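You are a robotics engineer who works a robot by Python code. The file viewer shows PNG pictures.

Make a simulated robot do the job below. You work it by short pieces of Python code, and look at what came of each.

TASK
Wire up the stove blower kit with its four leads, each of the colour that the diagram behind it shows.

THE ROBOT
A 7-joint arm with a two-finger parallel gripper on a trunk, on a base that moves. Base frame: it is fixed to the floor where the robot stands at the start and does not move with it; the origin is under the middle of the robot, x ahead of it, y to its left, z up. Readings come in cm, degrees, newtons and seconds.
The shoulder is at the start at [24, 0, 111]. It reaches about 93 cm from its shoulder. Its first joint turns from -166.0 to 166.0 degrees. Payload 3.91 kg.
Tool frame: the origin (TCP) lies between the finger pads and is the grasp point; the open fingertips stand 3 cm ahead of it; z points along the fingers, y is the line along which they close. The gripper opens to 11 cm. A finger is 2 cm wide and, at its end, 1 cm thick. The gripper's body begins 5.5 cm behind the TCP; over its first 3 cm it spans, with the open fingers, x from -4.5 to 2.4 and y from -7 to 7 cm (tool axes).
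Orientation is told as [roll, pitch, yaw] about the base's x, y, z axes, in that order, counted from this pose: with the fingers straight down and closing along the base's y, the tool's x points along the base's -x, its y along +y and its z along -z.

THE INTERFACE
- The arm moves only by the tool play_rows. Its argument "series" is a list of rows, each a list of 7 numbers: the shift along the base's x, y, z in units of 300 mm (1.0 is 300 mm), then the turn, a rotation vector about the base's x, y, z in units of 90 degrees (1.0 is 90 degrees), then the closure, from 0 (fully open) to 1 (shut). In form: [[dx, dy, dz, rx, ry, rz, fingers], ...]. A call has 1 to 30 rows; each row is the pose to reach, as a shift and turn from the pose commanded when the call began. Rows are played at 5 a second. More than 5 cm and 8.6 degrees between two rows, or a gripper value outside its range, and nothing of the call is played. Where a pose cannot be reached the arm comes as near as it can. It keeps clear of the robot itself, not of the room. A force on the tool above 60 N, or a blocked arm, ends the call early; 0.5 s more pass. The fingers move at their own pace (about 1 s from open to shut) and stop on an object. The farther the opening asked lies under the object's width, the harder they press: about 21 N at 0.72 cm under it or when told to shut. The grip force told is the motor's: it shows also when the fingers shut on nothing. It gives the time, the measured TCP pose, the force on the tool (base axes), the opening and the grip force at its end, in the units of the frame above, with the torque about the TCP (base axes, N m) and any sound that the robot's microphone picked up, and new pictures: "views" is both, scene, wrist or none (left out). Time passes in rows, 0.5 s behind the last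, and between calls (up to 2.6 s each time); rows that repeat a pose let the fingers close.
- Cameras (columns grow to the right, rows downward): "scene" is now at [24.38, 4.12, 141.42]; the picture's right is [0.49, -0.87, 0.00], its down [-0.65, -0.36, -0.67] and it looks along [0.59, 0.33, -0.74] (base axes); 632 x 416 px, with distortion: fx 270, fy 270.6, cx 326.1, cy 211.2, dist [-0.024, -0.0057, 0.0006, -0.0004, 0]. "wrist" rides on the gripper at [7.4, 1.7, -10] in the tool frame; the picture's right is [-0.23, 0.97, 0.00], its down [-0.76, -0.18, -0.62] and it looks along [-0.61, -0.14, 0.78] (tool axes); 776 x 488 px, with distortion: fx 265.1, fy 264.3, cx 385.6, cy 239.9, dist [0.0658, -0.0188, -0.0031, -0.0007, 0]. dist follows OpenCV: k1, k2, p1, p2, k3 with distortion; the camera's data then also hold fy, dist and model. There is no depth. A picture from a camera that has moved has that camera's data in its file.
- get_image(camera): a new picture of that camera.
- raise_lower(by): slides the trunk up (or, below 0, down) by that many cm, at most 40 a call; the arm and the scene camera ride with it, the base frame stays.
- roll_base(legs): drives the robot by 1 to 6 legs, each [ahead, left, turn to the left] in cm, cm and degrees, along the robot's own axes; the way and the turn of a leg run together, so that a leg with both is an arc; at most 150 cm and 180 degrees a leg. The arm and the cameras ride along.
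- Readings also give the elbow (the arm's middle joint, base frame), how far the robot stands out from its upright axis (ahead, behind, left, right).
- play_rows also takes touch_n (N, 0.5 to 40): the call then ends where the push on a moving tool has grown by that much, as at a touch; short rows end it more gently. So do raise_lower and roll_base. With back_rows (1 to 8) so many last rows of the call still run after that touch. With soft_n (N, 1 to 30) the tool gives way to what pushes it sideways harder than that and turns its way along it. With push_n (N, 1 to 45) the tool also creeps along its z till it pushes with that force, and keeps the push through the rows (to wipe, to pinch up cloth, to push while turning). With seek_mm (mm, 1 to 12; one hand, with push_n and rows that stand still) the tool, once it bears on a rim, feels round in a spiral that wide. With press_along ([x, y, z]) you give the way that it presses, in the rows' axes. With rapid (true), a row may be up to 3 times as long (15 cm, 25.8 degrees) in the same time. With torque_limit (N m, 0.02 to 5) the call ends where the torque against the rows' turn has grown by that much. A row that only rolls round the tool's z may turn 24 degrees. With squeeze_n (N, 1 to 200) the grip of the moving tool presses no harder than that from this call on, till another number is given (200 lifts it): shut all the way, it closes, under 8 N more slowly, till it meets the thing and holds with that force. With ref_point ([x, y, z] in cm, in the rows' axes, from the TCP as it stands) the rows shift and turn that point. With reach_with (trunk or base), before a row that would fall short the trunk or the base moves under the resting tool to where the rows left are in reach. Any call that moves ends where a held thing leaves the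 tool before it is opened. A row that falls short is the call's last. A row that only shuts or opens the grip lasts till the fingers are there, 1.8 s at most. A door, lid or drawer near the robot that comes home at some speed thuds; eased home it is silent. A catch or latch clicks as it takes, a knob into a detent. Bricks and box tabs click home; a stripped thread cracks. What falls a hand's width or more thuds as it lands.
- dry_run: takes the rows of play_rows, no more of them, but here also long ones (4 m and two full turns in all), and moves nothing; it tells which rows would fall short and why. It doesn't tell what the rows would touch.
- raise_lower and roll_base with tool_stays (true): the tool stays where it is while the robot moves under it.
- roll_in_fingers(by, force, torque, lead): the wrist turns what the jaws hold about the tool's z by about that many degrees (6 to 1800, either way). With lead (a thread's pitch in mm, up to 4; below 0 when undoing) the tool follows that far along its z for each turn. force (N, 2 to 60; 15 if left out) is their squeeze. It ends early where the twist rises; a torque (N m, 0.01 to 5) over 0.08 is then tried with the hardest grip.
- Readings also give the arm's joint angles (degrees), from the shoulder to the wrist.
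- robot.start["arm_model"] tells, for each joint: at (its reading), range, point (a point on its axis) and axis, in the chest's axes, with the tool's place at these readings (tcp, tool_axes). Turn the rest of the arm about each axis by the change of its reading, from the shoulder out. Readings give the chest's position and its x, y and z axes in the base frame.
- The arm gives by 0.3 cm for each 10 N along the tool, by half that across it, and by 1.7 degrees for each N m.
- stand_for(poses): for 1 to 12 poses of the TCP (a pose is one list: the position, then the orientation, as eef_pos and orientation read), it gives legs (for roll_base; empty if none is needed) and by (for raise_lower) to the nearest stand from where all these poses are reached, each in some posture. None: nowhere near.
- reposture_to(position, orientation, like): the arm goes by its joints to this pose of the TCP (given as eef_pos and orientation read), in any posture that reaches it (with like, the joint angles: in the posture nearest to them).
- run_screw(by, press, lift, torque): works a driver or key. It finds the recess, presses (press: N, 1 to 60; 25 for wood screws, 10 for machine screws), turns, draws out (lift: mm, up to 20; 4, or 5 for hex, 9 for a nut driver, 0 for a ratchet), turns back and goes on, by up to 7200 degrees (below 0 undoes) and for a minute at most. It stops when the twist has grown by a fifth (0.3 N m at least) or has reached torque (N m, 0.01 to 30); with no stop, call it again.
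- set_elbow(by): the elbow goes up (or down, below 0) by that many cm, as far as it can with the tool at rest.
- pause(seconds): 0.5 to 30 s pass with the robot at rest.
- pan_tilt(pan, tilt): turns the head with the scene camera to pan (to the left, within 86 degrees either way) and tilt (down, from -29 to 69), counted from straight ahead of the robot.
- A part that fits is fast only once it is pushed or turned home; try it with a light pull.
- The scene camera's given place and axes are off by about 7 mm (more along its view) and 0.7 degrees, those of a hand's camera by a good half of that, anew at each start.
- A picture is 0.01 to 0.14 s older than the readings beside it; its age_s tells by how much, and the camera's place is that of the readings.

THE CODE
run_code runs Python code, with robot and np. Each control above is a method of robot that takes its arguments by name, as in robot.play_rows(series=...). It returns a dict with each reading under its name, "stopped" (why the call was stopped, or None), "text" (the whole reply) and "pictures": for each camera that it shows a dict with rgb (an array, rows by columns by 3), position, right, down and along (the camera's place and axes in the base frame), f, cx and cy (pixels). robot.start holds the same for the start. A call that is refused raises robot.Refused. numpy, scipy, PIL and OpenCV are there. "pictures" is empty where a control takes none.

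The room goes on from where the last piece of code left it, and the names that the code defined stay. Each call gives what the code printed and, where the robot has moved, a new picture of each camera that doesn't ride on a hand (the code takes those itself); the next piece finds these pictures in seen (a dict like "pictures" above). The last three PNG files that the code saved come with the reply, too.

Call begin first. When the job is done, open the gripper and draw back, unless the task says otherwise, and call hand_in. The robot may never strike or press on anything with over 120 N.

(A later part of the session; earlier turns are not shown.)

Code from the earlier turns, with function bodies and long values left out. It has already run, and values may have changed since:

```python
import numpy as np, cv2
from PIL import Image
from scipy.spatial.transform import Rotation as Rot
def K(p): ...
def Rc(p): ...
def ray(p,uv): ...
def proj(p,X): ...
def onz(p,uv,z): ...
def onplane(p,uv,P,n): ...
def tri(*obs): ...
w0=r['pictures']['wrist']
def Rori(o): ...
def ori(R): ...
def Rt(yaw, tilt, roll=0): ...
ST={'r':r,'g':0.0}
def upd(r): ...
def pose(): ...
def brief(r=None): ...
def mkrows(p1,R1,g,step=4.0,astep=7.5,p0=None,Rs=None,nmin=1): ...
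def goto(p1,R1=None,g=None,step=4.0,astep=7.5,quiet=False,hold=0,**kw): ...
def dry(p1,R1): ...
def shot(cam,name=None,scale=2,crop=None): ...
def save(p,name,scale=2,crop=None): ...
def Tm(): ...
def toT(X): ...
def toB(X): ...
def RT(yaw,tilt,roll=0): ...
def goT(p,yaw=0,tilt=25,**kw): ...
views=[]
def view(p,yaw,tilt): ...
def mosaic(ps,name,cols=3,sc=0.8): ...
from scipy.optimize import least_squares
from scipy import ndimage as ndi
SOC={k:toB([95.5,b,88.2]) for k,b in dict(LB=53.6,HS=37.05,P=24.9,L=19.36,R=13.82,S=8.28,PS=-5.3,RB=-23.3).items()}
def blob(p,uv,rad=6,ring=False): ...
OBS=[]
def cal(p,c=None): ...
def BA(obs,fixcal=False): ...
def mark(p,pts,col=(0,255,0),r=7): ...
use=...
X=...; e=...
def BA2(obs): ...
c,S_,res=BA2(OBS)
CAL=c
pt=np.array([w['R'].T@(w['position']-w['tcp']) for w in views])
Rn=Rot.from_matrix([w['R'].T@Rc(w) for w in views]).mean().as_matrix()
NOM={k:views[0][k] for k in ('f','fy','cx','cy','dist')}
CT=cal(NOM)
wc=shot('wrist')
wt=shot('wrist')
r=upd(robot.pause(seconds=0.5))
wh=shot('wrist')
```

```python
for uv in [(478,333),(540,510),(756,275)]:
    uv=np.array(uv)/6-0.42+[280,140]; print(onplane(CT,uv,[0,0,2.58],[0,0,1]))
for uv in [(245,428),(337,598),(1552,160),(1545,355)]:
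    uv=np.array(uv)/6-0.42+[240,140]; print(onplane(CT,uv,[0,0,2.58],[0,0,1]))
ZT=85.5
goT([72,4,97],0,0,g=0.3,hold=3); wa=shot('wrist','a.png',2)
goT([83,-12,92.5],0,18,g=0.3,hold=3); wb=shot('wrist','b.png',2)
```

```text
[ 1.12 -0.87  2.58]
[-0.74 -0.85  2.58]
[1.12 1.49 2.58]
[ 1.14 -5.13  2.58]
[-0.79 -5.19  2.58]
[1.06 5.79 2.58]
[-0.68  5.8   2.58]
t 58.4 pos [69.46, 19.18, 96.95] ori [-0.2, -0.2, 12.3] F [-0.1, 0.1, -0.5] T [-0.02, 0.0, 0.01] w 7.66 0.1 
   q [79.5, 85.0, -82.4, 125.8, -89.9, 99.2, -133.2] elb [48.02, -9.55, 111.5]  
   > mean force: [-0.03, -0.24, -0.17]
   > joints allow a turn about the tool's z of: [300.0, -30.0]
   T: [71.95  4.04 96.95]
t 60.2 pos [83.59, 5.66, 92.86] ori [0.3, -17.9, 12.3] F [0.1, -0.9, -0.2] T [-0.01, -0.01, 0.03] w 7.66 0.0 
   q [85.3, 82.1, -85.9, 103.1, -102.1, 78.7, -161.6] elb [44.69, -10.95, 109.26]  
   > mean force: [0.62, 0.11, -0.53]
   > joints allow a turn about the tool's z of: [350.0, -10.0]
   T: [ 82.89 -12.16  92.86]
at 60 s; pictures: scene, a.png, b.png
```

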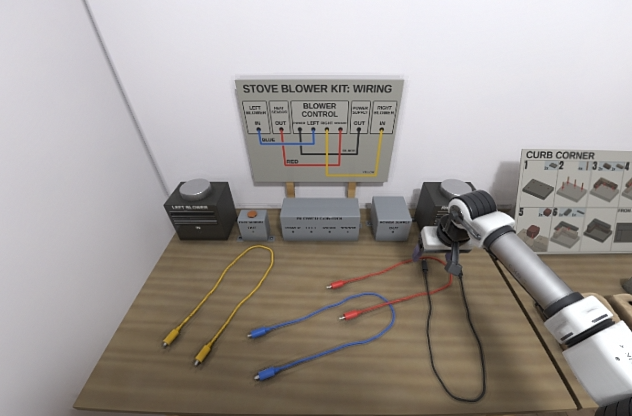

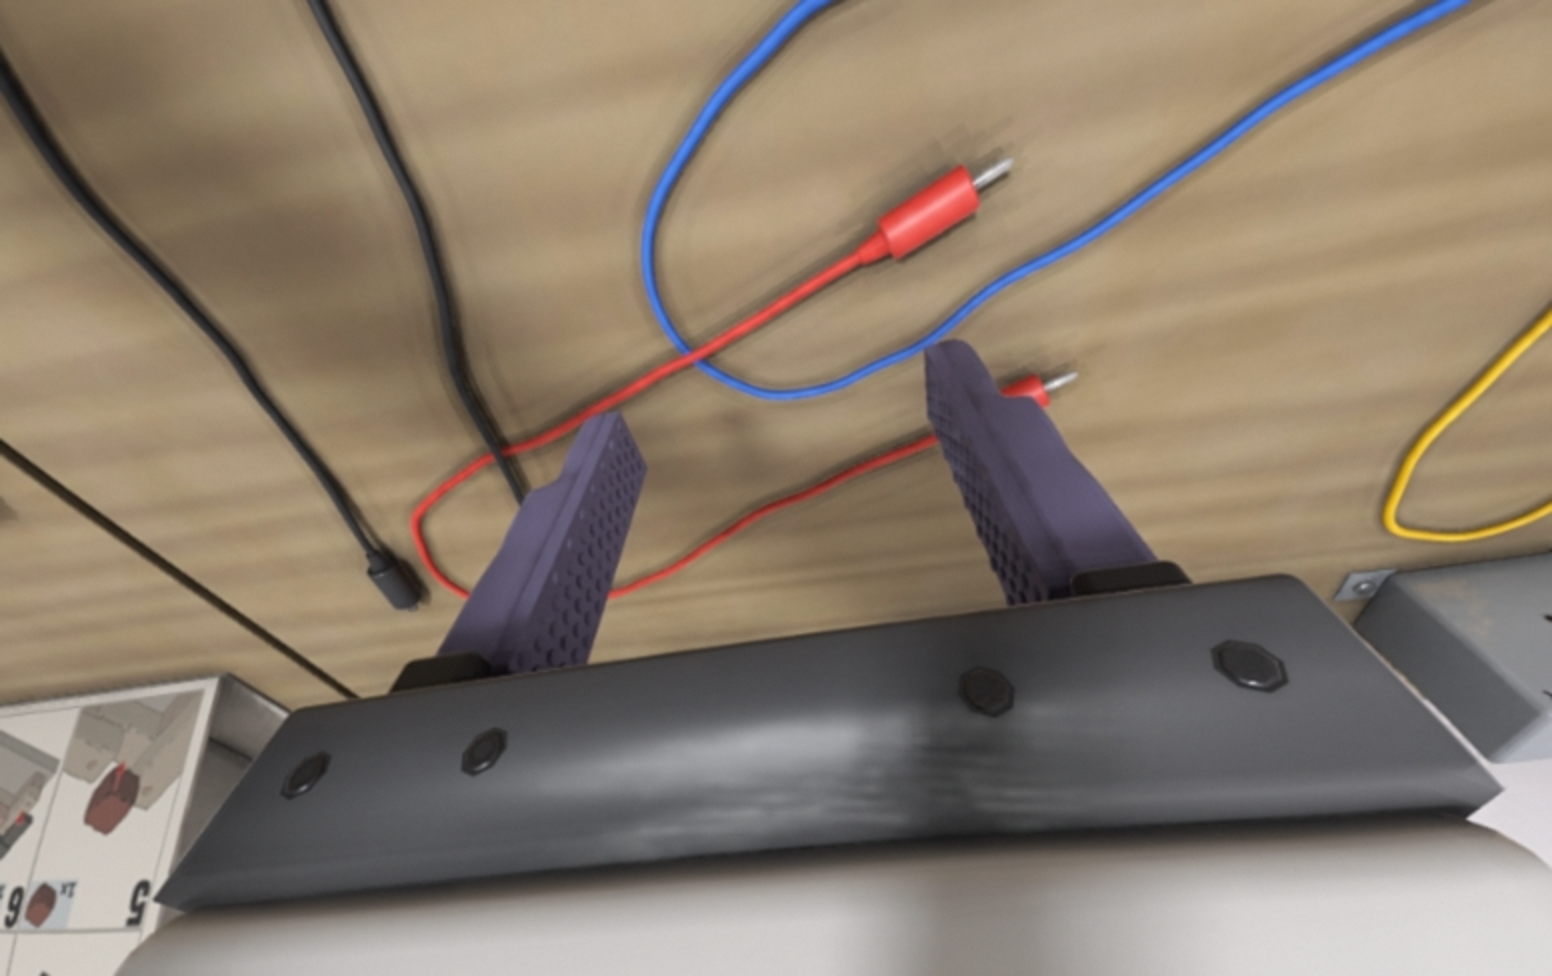

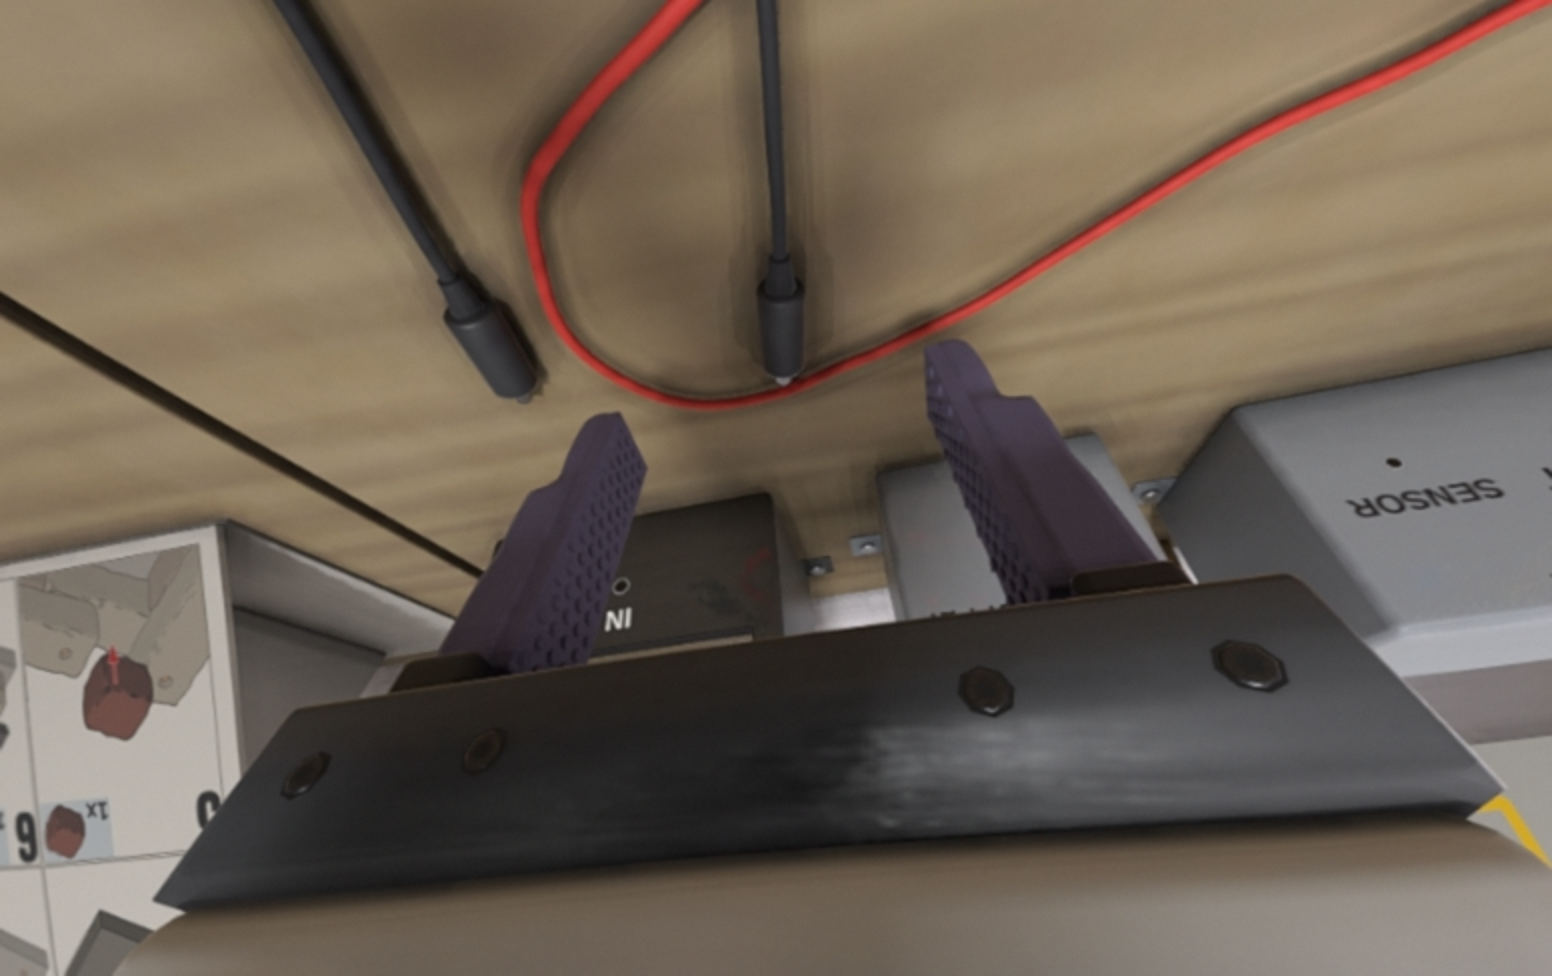

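```python
FC=np.array([0.19,0.31,2.58])
def topview(p,ca,cb,z,half=4,res=0.0125,grid=True,calib=True):
    n=int(2*half/res); ii,jj=np.mgrid[0:n,0:n]
    A=ca+half-ii*res; B=cb+half-jj*res
    X=toB(np.stack([A,B,np.full_like(A,z)],-1).reshape(-1,3))
    q=cal(p) if p['rgb'].shape[1]>700 else p
    Xc=(X-q['position'])@Rc(q); x=Xc[:,0]/Xc[:,2]; y=Xc[:,1]/Xc[:,2]; k1,k2,p1,p2,_=q['dist']; r2=x*x+y*y
    d=1+k1*r2+k2*r2*r2
    u=q['f']*(x*d+2*p1*x*y+p2*(r2+2*x*x))+q['cx']; v=q['fy']*(y*d+p1*(r2+2*y*y)+2*p2*x*y)+q['cy']
    u[(r2>3.2)|(Xc[:,2]<0)]=-10
    im=cv2.remap(p['rgb'],u.reshape(n,n).astype('f4'),v.reshape(n,n).astype('f4'),cv2.INTER_CUBIC)
    im=(255*(im/255.)**0.75).astype('u1')
    if grid:
        st=1 if half<8 else 5
        for a in range(int(np.ceil((ca-half)/st))*st,int(ca+half)+1,st):
            i=int(round((ca+half-a)/res)); cv2.putText(im,str(a),(2,i+4),0,0.45,(0,0,0),1,cv2.LINE_AA)
            for b in range(int(np.ceil((cb-half)/st))*st,int(cb+half)+1,st):
                j=int(round((cb+half-b)/res)); cv2.circle(im,(j,i),1,(0,255,0),-1)
        for b in range(int(np.ceil((cb-half)/st))*st,int(cb+half)+1,st):
            j=int(round((cb+half-b)/res)); cv2.putText(im,str(b),(j-10,12),0,0.45,(0,0,0),1,cv2.LINE_AA)
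    return im
print(toT(onz(cal(wa),(465,106),86.2)),toT(onz(cal(wb),(391,162),86.1)),toT(onz(cal(wb),(246,175),86.1)),toT(onz(cal(wa),(252,226),85.9)))
mosaic([topview(wa,69,10,86.25),topview(wa,75,-10,85.9),topview(wb,83.5,-11,86.1),topview(views[10],83.5,-11,86.1),topview(views[6],83.5,-11,86.1),topview(views[12],69,10,86.25)],'m.png',3,1.0)
```

```text
[70.17 10.18 86.2 ] [ 84.35 -11.42  86.1 ] [ 82.92 -20.34  86.1 ] [76.17 -9.45 85.9 ]
at 60 s; pictures: m.png
```

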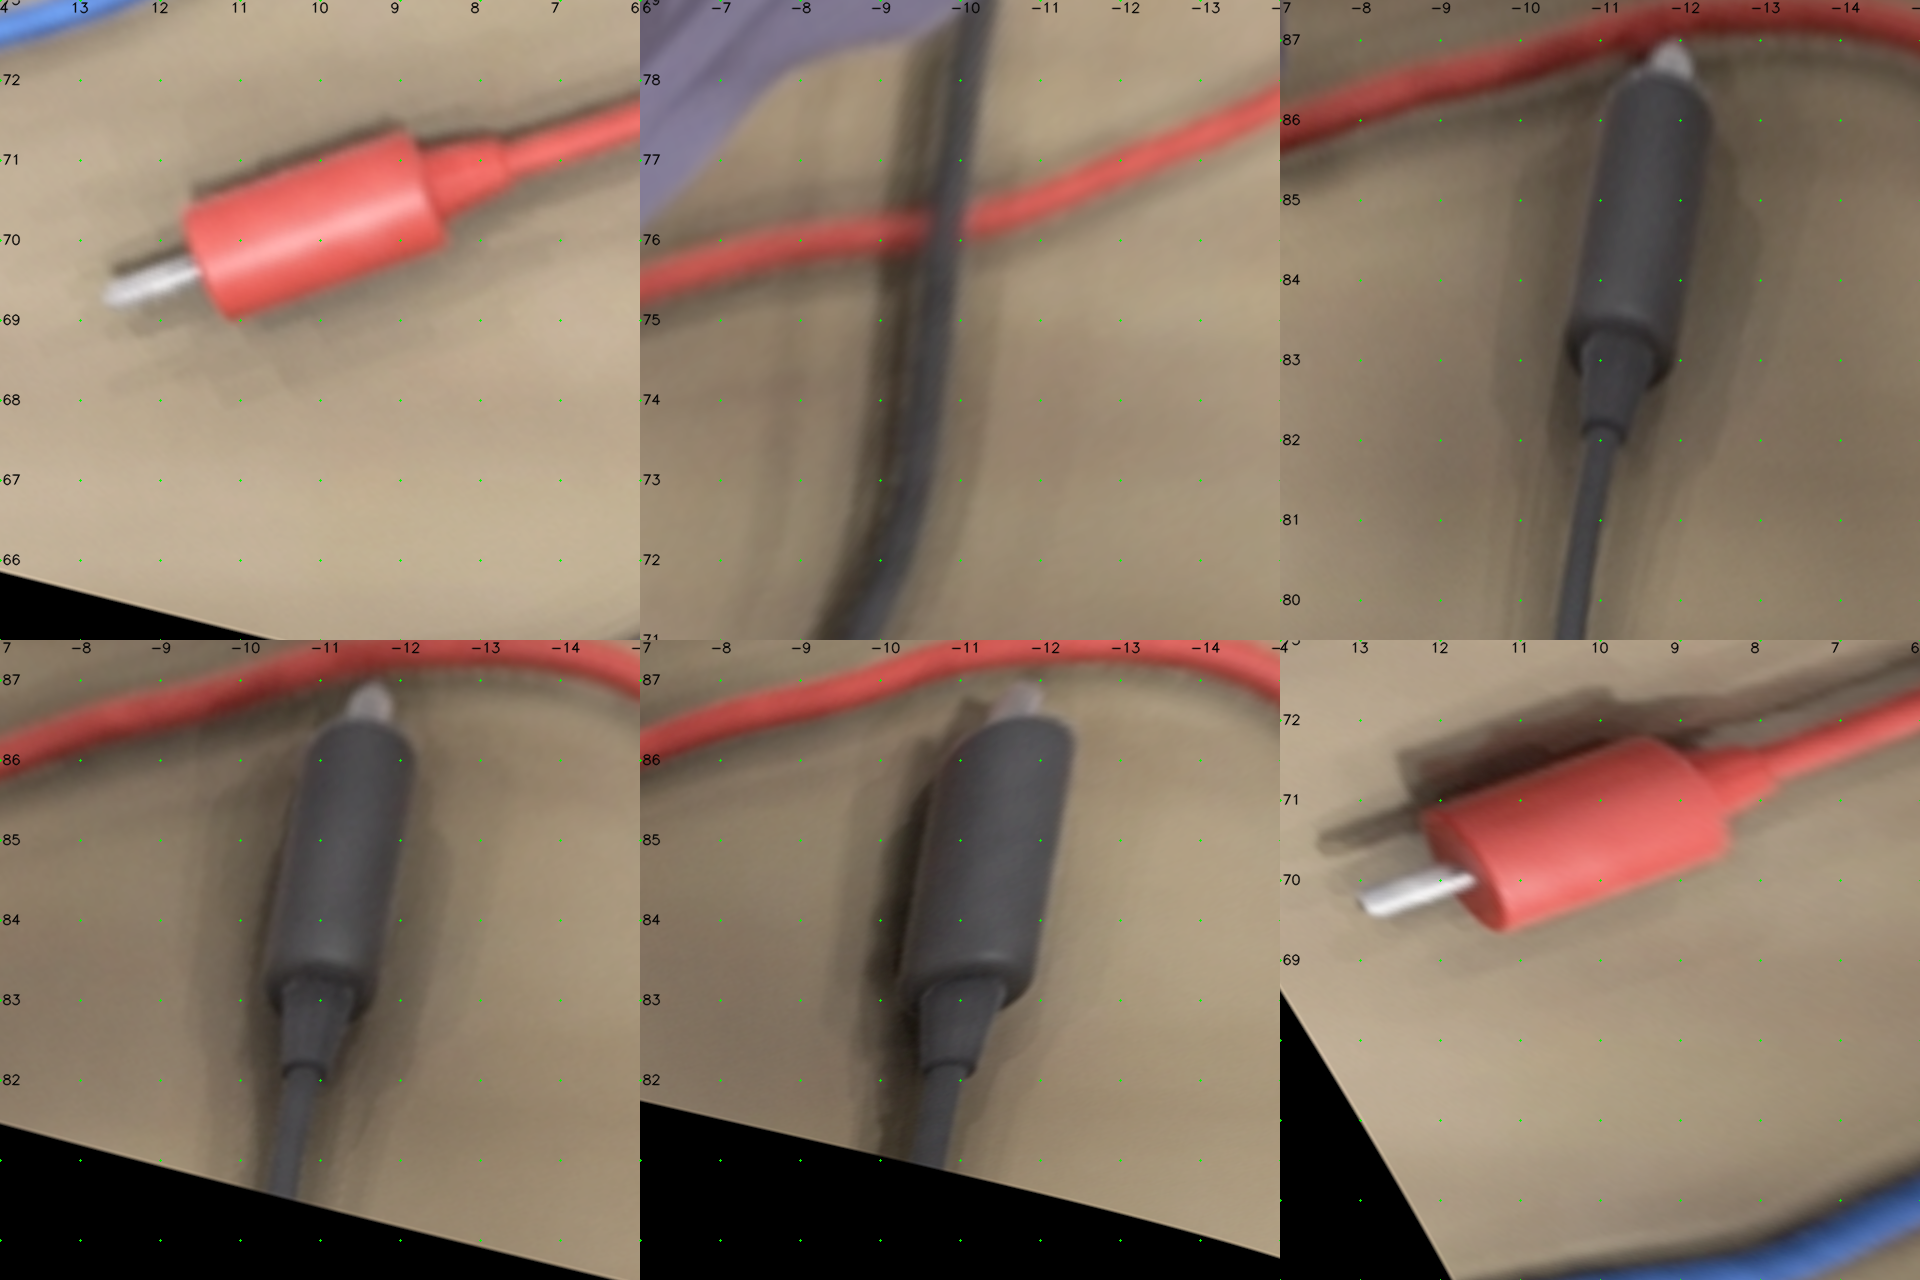

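```python
DIM={'k':dict(r=0.65,L=2.8,pr=0.275,pl=0.95),'r':dict(r=0.72,L=2.8,pr=0.175,pl=1.35)}
def rel(dp=(0,0,0),rv=(0,0,0),g=None,n=None,hold=0,quiet=False,step=2.0,**kw):
    if g is None: g=ST['g']
    ST['g']=g; dp=np.array(dp,float); rv=np.array(rv,float)
    if n is None: n=int(max(1,np.ceil(np.linalg.norm(dp)/step),np.ceil(np.linalg.norm(rv)/6)))
    rows=[[float(x) for x in list(dp*k/n/30)+list(rv*k/n/90)+[g]] for k in range(1,n+1)]
    r=upd(robot.play_rows(series=rows+[rows[-1]]*hold,**kw))
    if not quiet or r['stopped']: brief(r)
    return r
def toolpose(p):  # tool pose that goes with a wrist picture
    R=Rc(p)@Rc(NOM).T; return p['position']-R@NOM['position'],R
def axes(d):
    d=d/np.linalg.norm(d); e=np.cross(d,[0,0.01,1.]) ; e/=np.linalg.norm(e); return d,e,np.cross(d,e)
def wire(im,cam,Sh,d,dim,off,sc,col=(0,255,0)):
    d,e1,e2=axes(np.array(d,float)); t=np.linspace(0,2*np.pi,40)
    for s_,r_ in [(0,dim['r']),(-dim['L'],dim['r']),(dim['pl'],dim['pr']),(-dim['L']-1.0,0.28)]:
        P=Sh+d*s_+r_*(np.outer(np.cos(t),e1)+np.outer(np.sin(t),e2))
        for u,v in (proj(cam,P)-off+0.5)*sc-0.5: cv2.circle(im,(int(round(u)),int(round(v))),1,col,-1)
def zoom(p,c,half=50,sc=8,gam=0.7):
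    u0,v0=int(c[0])-half,int(c[1])-half
    pad=cv2.copyMakeBorder(p['rgb'],200,200,200,200,cv2.BORDER_CONSTANT)
    im=cv2.resize(pad[v0+200:v0+200+2*half,u0+200:u0+200+2*half],None,fx=sc,fy=sc,interpolation=cv2.INTER_CUBIC)
    return (255*(im/255.)**gam).astype('u1'),np.array([u0,v0]),sc
def plugview(p,cam,Sh,d,dim,half=50,sc=8,pts=()):
    im,off,sc=zoom(p,proj(cam,Sh-1.2*np.array(d))[0],half,sc); im2=im.copy()
    wire(im2,cam,Sh,d,dim,off,sc)
    for X in pts:
        u,v=(proj(cam,X)[0]-off+0.5)*sc-0.5; cv2.drawMarker(im2,(int(u),int(v)),(255,0,255),cv2.MARKER_CROSS,14,1)
    return im,im2
def dirT(yaw): return toB([np.cos(np.radians(yaw)),np.sin(np.radians(yaw)),0])
def grasp_pose(Sh,yaw,tilt,dim,back=1.6,clear=0.08):
    R=RT(yaw,tilt); t=np.radians(tilt)
    dd=(dim['r']-clear-0.95*np.sin(t))/np.cos(t)
    G=Sh-back*dirT(yaw); G[2]=ZT+dim['r']
    return G-R@(FC-[0,0,dd]),R
Sh=toB([85.85,-11.68,ZT+.65]); yaw=-9.3; dim=DIM['k']; tilt=18
P,R=grasp_pose(Sh,yaw,tilt,dim); print(toT(P))
goto(P+[0,0,2.0],R,g=0.68,hold=3)
w=shot('wrist')
mosaic([topview(w,84,-11.5,ZT+.65,half=4,res=0.01)]+list(plugview(w,cal(w),Sh,dirT(yaw),dim)),'m.png',3,0.8)
```

```text
[ 83.7  -11.64  88.39]
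t 61.2 pos [84.28, 6.54, 90.18] ori [0.1, -18.4, 2.6] F [0.1, 0.2, -0.1] T [0.0, -0.02, 0.0] w 3.56 0.0 
   q [83.7, 79.0, -88.2, 103.5, -109.5, 78.4, -149.5] elb [45.6, -9.93, 107.47]  
   > mean force: [0.3, -0.02, -0.19]
   > joints allow a turn about the tool's z of: [350.0, -20.0]
at 61 s; pictures: scene, m.png
```

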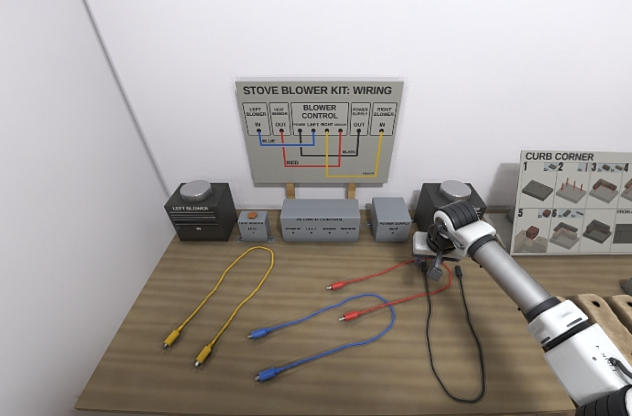

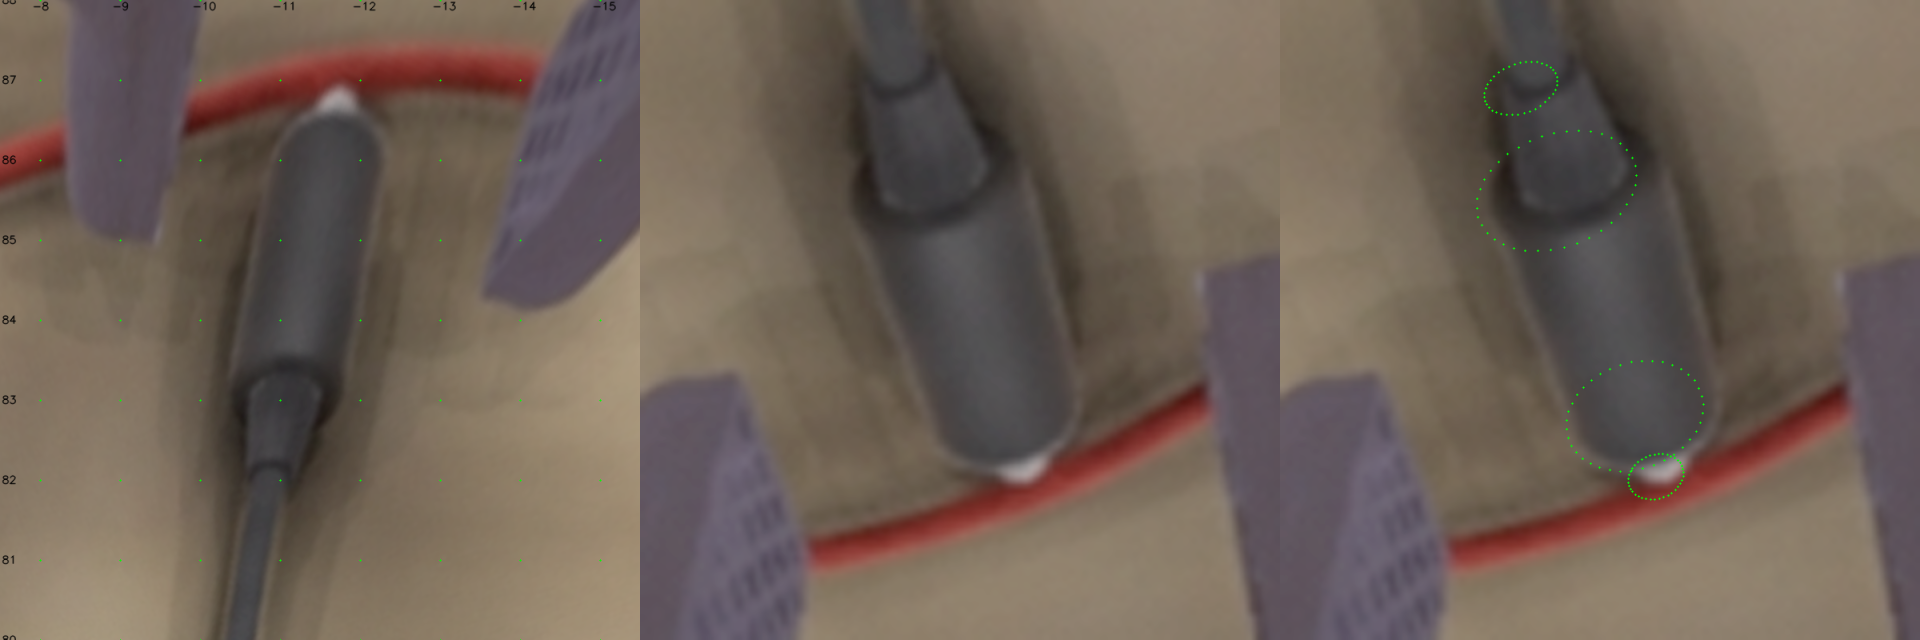

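```python
DIM['k']=dict(r=0.65,L=2.9,pr=0.275,pl=0.9); dim=DIM['k']
def descend(w,Sh,yaw,tilt,dim,back=1.6):
    P,R=grasp_pose(Sh,yaw,tilt,dim,back); p,Rw=toolpose(w)
    rv=Rot.from_matrix(R@Rw.T).as_rotvec(degrees=True)
    d=P+[0,0,0.5]-p; print('shift',d,'turn',rv)
    rel(d,rv,step=0.7,hold=1,quiet=True,touch_n=4)
    r=rel([0,0,-1.0],n=12,touch_n=1.5)
    rel([0,0,0.06],hold=2)
    w=shot('wrist'); p2,R2=toolpose(w); print('tool',toT(p2),'reading',toT(w['tcp']),'wanted',toT(P))
    return w
Sh=toB([85.82,-11.57,ZT+.65]); yaw=-9.3
w=descend(w,Sh,yaw,tilt,dim)
mosaic([topview(w,84,-11.5,ZT+.65,half=4,res=0.01)]+list(plugview(w,cal(w),Sh,dirT(yaw),dim)),'m.png',3,0.8)
```

```text
shift [-0.03 -0.11 -1.2 ] turn [-0.08  0.34  0.24]
t 64.7 pos [84.35, 6.46, 88.07] ori [-0.1, -17.9, 2.7] F [-0.6, 0.5, -0.8] T [0.0, -0.01, 0.01] w 3.56 0.0 
   q [83.6, 78.0, -90.0, 102.5, -110.7, 77.1, -149.9] elb [45.72, -9.9, 107.07] STOP: stopped in row 10: the force on the tool changed by as much as was asked; the commanded pose now lies on the row's line, as far along as the tool got
   > joints allow a turn about the tool's z of: [360.0, -20.0]
   > stopped in row 10: the force on the tool changed by as much as was asked; the commanded pose now lies on the row's line, as far along as the tool got
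t 65.3 pos [84.34, 6.49, 88.18] ori [-0.1, -17.9, 2.7] F [-0.4, -0.1, 0.9] T [0.0, 0.0, 0.0] w 3.56 0.0 
   q [83.6, 78.0, -89.9, 102.5, -110.6, 77.1, -149.9] elb [45.7, -10.0, 107.06]  
   > mean force: [-0.09, 0.04, -0.03]
   > joints allow a turn about the tool's z of: [360.0, -20.0]
tool [ 83.78 -11.63  88.23] reading [ 83.8  -11.51  88.18] wanted [ 83.67 -11.53  88.39]
at 65 s; pictures: scene, m.png
```

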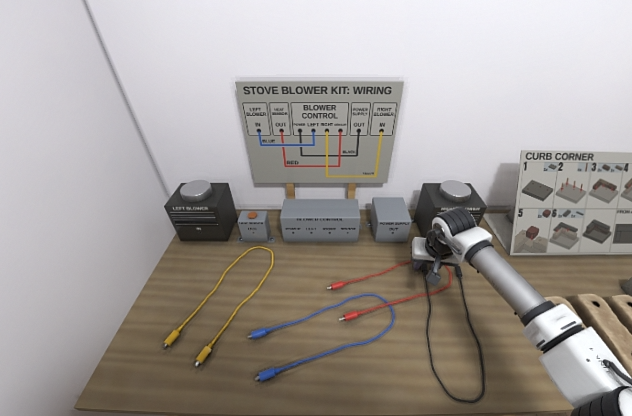

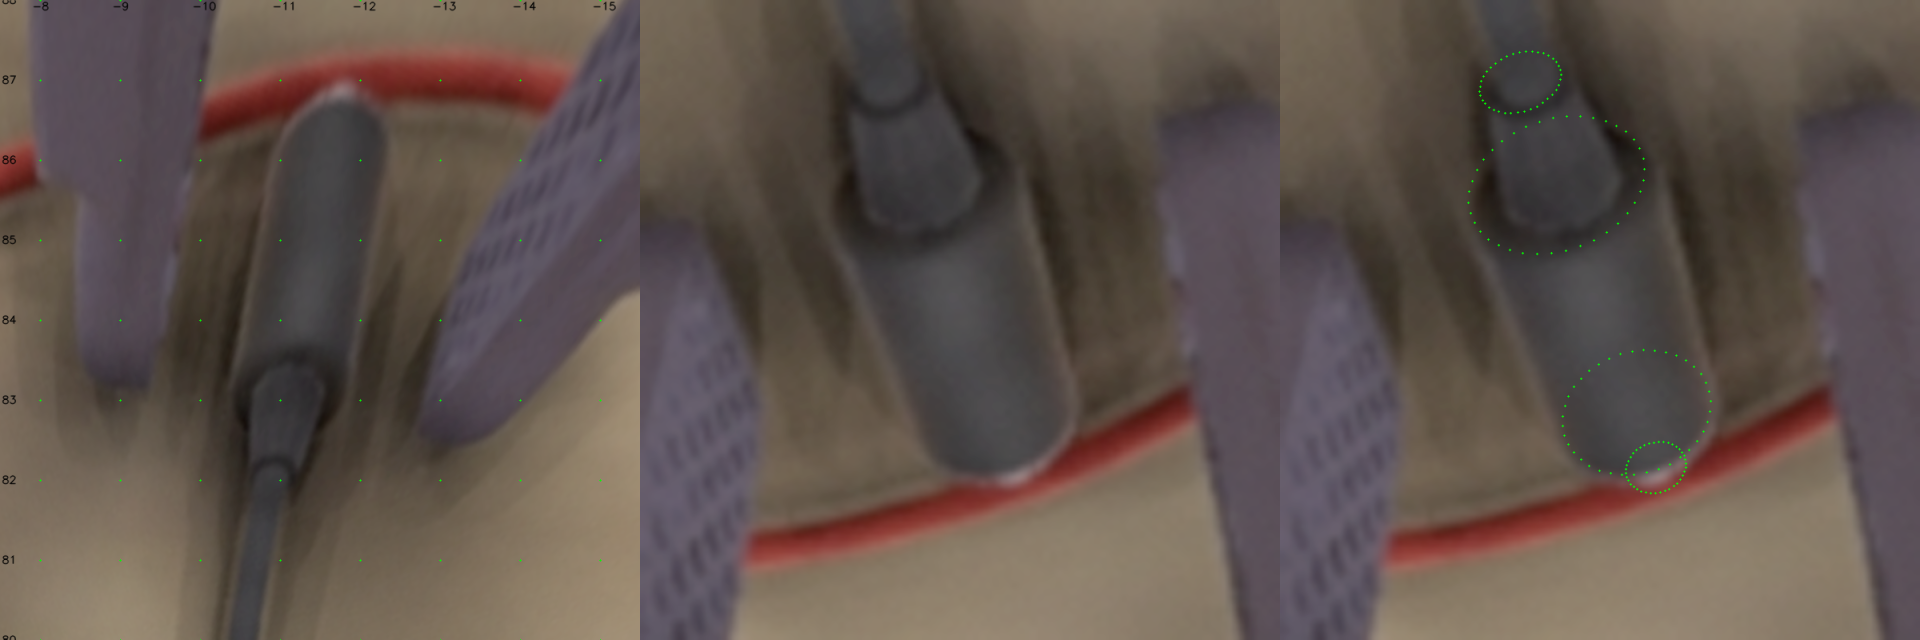

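```python
wpre=w
rel(g=0.84,n=1,hold=1,quiet=True)
r=rel(g=1.0,n=1,hold=4)
wg=shot('wrist')
r=rel([0,0,3.0],step=0.75,hold=2)
wl=shot('wrist')
p,Rw=toolpose(wpre)
ShT=Rw.T@(Sh-p); dT=Rw.T@dirT(yaw); print(ShT,dT)
ShT[1]=FC[1]; dT[1]=0; dT/=np.linalg.norm(dT)
mosaic(list(plugview(wg,CT,ShT,dT,dim))+list(plugview(wl,CT,ShT,dT,dim)),'m.png',2,1.0)
```

```text
t 68.1 pos [84.35, 6.48, 88.18] ori [-0.1, -17.9, 3.1] F [0.5, 0.6, -0.2] T [0.01, 0.01, -0.02] w 1.36 20.8 
   q [83.6, 78.1, -89.9, 102.5, -110.4, 77.0, -150.5] elb [45.7, -10.0, 107.06]  
   > mean force: [0.21, -0.03, 0.04]
   > joints allow a turn about the tool's z of: [360.0, -20.0]
t 69.4 pos [84.46, 6.56, 91.35] ori [-0.1, -17.9, 3.1] F [-0.9, -0.6, -1.1] T [-0.01, -0.02, 0.02] w 1.36 21.7 
   q [83.3, 80.6, -87.5, 103.0, -107.5, 79.0, -150.2] elb [45.64, -10.2, 108.51]  
   > mean force: [-0.31, -0.19, -0.29]
   > joints allow a turn about the tool's z of: [350.0, -20.0]
[-1.27  0.4   2.59] [-0.95  0.    0.31]
at 69 s; pictures: scene, m.png
```

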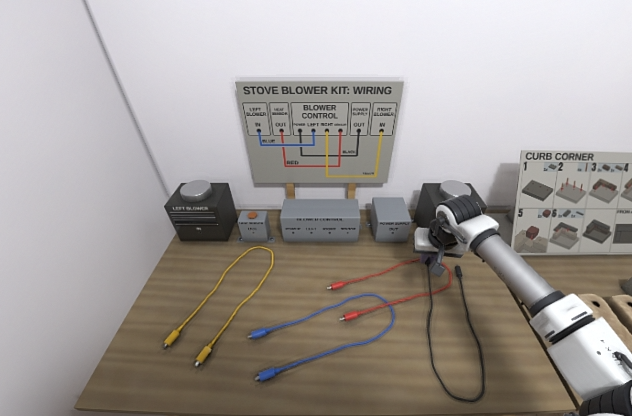

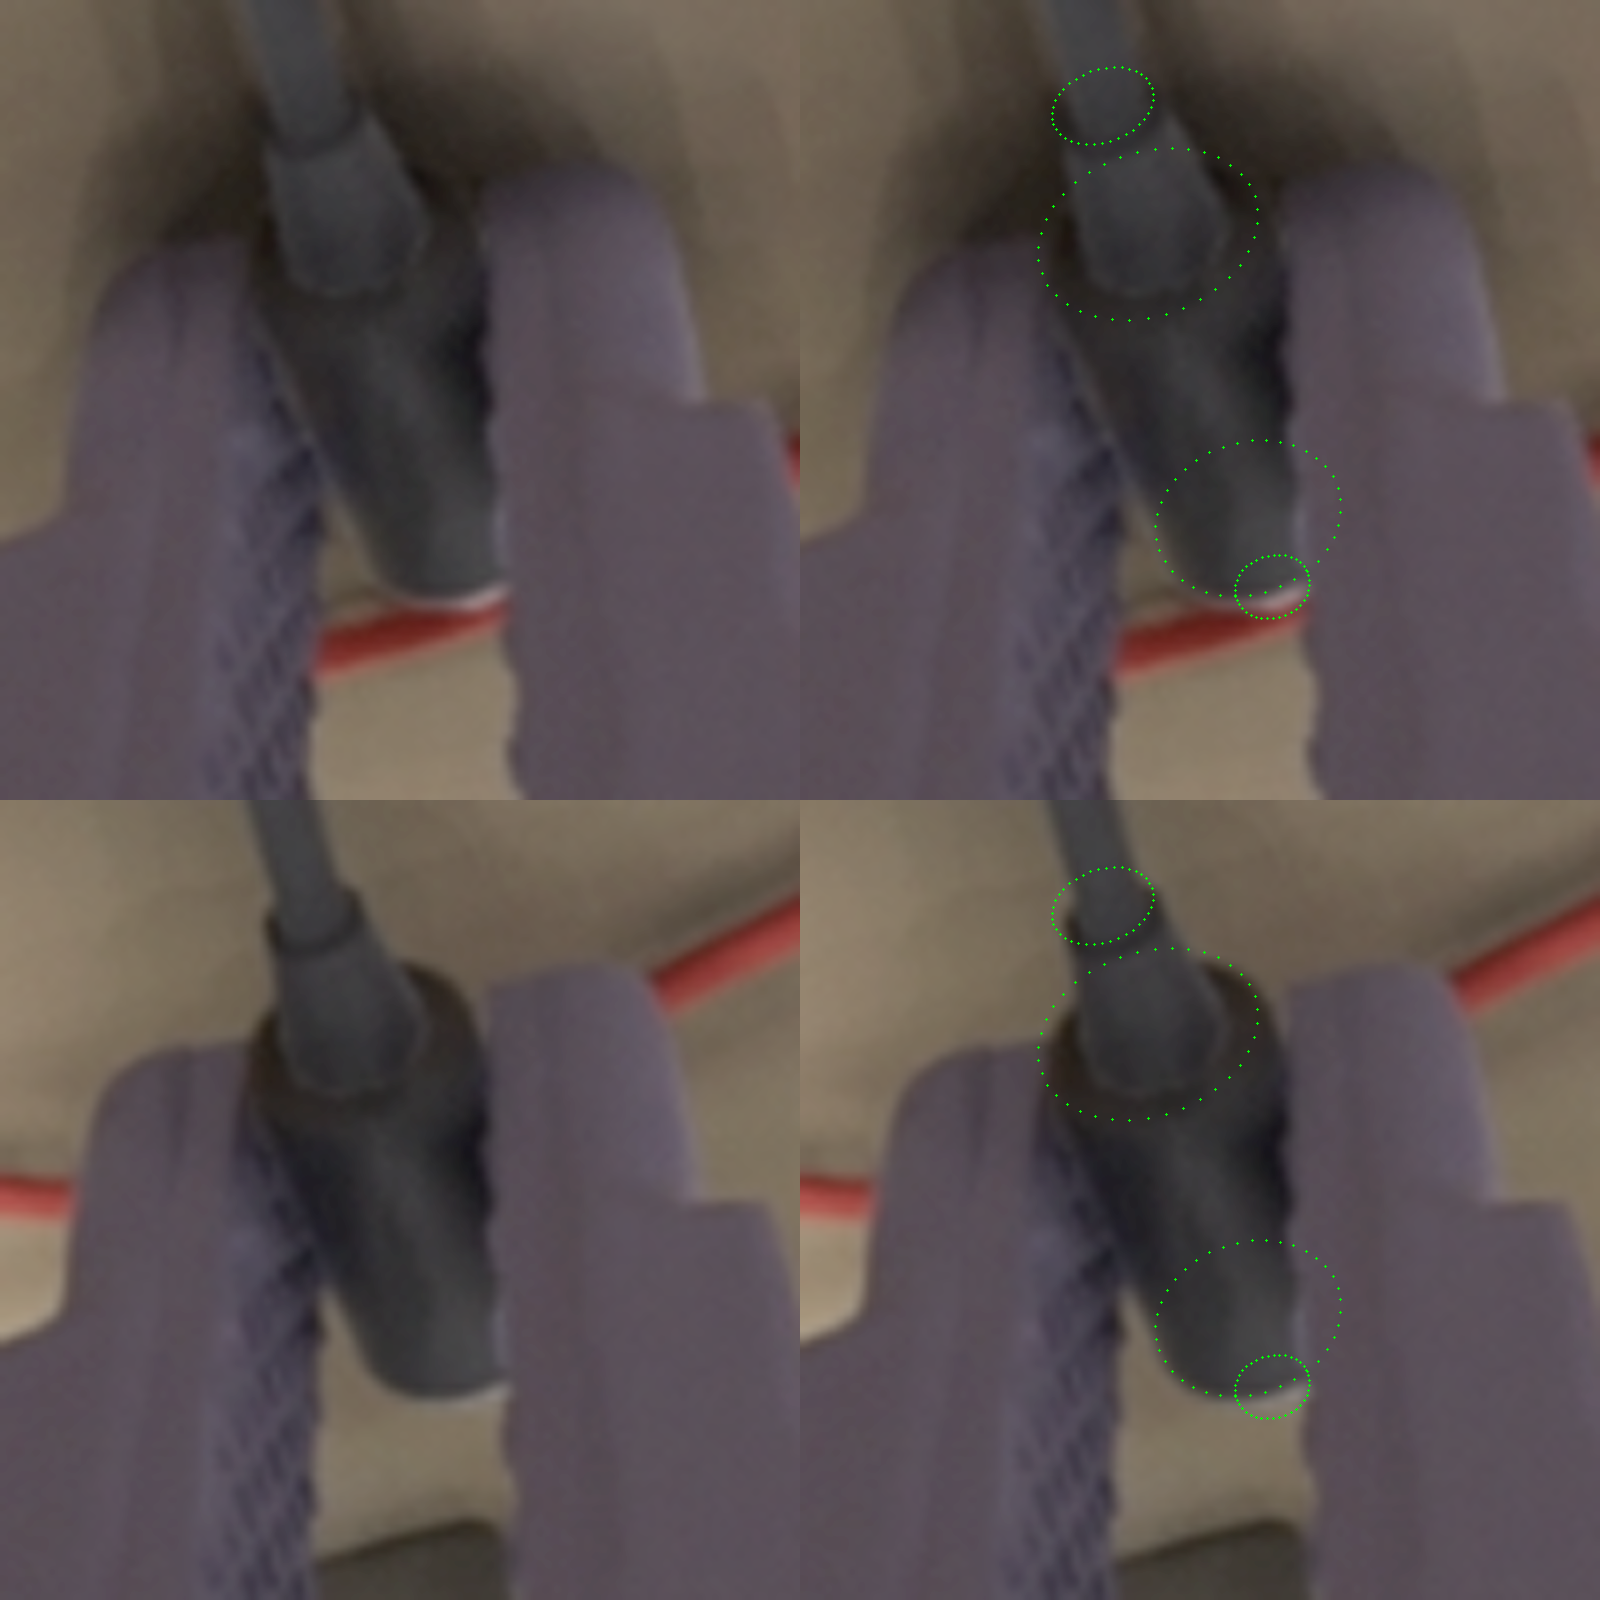

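```python
U=toB([1,0,0])
HOLD=dict(Sh=ShT.copy(),d=dT.copy(),dim=dim)
def tipT(): return HOLD['Sh']+HOLD['dim']['pl']*HOLD['d']
def ins_R():
    t=np.degrees(np.arctan2(HOLD['d'][2],-HOLD['d'][0])); return RT(-np.degrees(np.arcsin(HOLD['d'][1])),t)
def ins_pose(k,gap,db=0,dz=0):
    R=ins_R(); return SOC[k]+toB([-gap,db,dz])-R@tipT(),R
def holes(w,ks=None):
    out={}; g=w['rgb'].astype(float)
    for k in ks or SOC:
        q=cal(w); v=SOC[k]-q['position']
        if v@q['along']/np.linalg.norm(v)<0.55: continue
        uv=proj(q,SOC[k])[0]
        if not(15<uv[0]<760 and 15<uv[1]<300): continue
        ring=k in('LB','RB'); dist=v@q['along']; rad=int(np.ceil(265*0.3/dist*(1.25 if abs(uv[0]-385)>150 else 1)+2.5))
        try:
            u0,v0=int(uv[0]),int(uv[1]); sub=ndi.gaussian_filter(g.mean(2),1.5)[v0-5:v0+6,u0-5:u0+6]
            j=np.unravel_index(sub.argmin(),sub.shape); b=ringfit(w,k,uv) if ring else blob(w,(u0-5+j[1],v0-5+j[0]),rad)
            t=np.linspace(0,2*np.pi,24,endpoint=False)
            rim=np.array([g[int(round(b[1]+(rad+1)*np.sin(x))),int(round(b[0]+(rad+1)*np.cos(x)))] for x in t]); m=rim.mean(1)
            cen=g[int(round(b[1])),int(round(b[0]))].mean()
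            ok=np.linalg.norm(b-uv)<7 and (ring or (cen<0.6*m.mean() and m.min()>0.75*m.mean())) and (rim[:,2]-rim[:,1]).max()<(8 if ring else 16)
            if ok: out[k]=b
        except Exception as e: pass
    return out
def ringfit(w,k,uv):
    g=w['rgb'].astype('f4').mean(2); q=cal(w); t=np.linspace(0,2*np.pi,32,endpoint=False)
    circ=lambda r_: proj(q,SOC[k]+r_*(np.outer(np.cos(t),toB([0,1,0]))+np.outer(np.sin(t),[0,0,1])))
    c1,c2,c3=circ(0.2),circ(0.37),circ(0.55)
    sm=lambda c,d: ndi.map_coordinates(g,[c[:,1]+d[1],c[:,0]+d[0]],order=1).mean()
    best=max(((2*sm(c2,(x,y))-sm(c1,(x,y))-sm(c3,(x,y)),x,y) for x in np.arange(-6,6.1,0.25) for y in np.arange(-6,6.1,0.25)))
    return uv+best[1:]
def localize(w,hs):
    def f(x):
        q=cal(w,CAL+x); return np.concatenate([(proj(q,SOC[k])[0]-uv)/0.25 for k,uv in hs.items()]+[x/[.1,.1,.1,.08,.08,.08]])
    s=least_squares(f,np.zeros(6)); q=cal(w,CAL+s.x)
    R=Rc(q)@Rc(CT).T; p=q['position']-R@CT['position']
    print('holes',list(hs),'corr',s.x,'res',s.fun[:-6]*.25)
    return q,p,R
def look(k,ks=None,name='m.png'):
    w=shot('wrist'); hs=holes(w,ks); q,p,R=localize(w,hs)
    e=toT(p+R@tipT()-SOC[k]); d=toT(R@HOLD['d'])
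    print('tip-socket (a,b,z)',e,'plug yaw,pitch',np.degrees([d[1],d[2]]))
    im=(255*(w['rgb']/255.)**0.7).astype('u1')
    for kk,uv in hs.items(): cv2.circle(im,(int(uv[0]*16),int(uv[1]*16)),10*16,(0,255,0),1,cv2.LINE_AA,4)
    a,b=plugview(w,CT,HOLD['Sh'],HOLD['d'],HOLD['dim'],half=61,sc=4,pts=[R.T@(SOC[k]-p)])
    Image.fromarray(np.hstack([im,a,b])).save(name)
    return w,e,R
P,R=ins_pose('PS',3.0,0.3,-0.5); print(toT(P),ori(R))
goto(P,R,step=1.5,astep=4,hold=3)
w,e,R=look('PS')
```

```text
[88.91 -4.   90.67] [  0.   -17.97  12.22]
t 71.3 pos [87.78, 14.86, 90.62] ori [-0.4, -17.7, 12.2] F [0.8, 0.2, -0.4] T [-0.04, 0.0, 0.01] w 1.36 21.0 
   q [72.4, 79.8, -87.9, 99.4, -108.3, 78.2, -151.9] elb [51.68, -6.69, 108.05]  
   > mean force: [0.34, 0.21, -0.31]
   > joints allow a turn about the tool's z of: [350.0, -20.0]
holes ['R', 'S'] corr [ 0.01 -0.05 -0.04  0.01  0.01 -0.02] res [ 0.02 -0.07 -0.01  0.05]
tip-socket (a,b,z) [-3.12  0.23 -0.66] plug yaw,pitch [-0.16 -0.32]
at 71 s; pictures: scene, m.png
```

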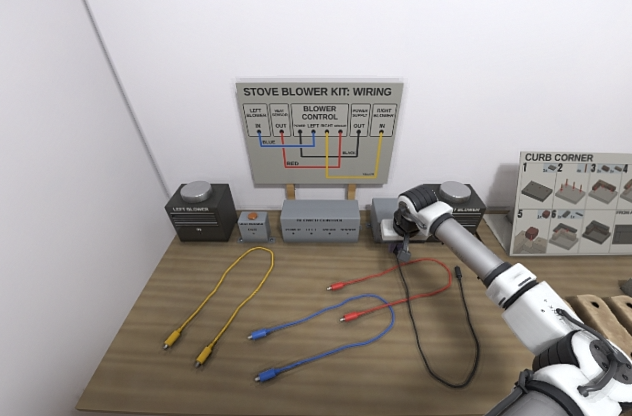

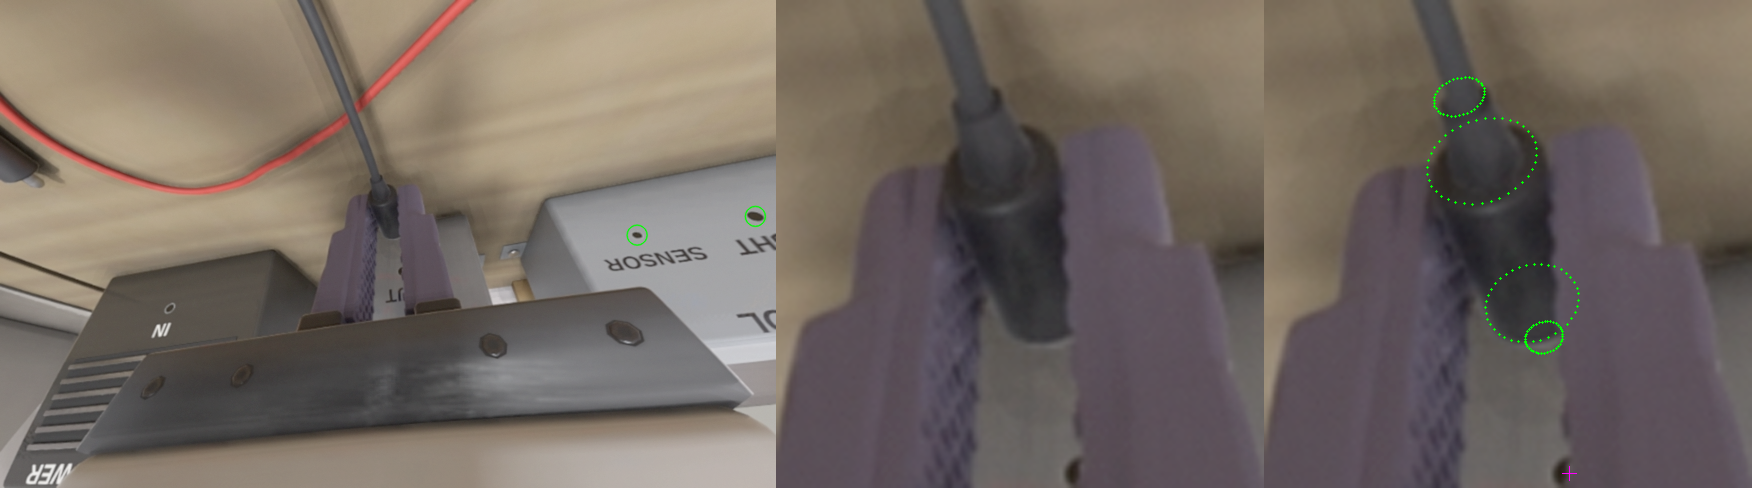

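```python
def adjust(e,R,gap,db=0,dz=0,turn=True):
    rv=Rot.from_matrix(ins_R()@R.T).as_rotvec(degrees=True) if turn else np.zeros(3)
    if np.linalg.norm(rv)<0.3: rv=np.zeros(3)
    dp=toB(np.array([-gap,db,dz])-e)-np.cross(np.radians(rv),R@tipT())
    return rel(dp,rv,step=0.6,hold=3,quiet=True)
adjust(e,R,1.2,0.55,-0.2)
w,e,R=look('PS',name='m0.png')
adjust(e,R,0.5)
w,e,R=look('PS')
```

```text
holes ['S', 'PS', 'RB'] corr [ 0.13 -0.01 -0.08 -0.01  0.01 -0.06] res [-0.01 -0.07  0.08  0.02 -0.02  0.06]
tip-socket (a,b,z) [-1.24  0.6  -0.21] plug yaw,pitch [-0.21  0.26]
holes ['S', 'RB'] corr [-0.07 -0.04 -0.05  0.01 -0.03  0.05] res [ 0.01  0.04 -0.04 -0.07]
tip-socket (a,b,z) [-0.49 -0.01  0.01] plug yaw,pitch [0.34 0.27]
at 74 s; pictures: scene, m0.png, m.png
```

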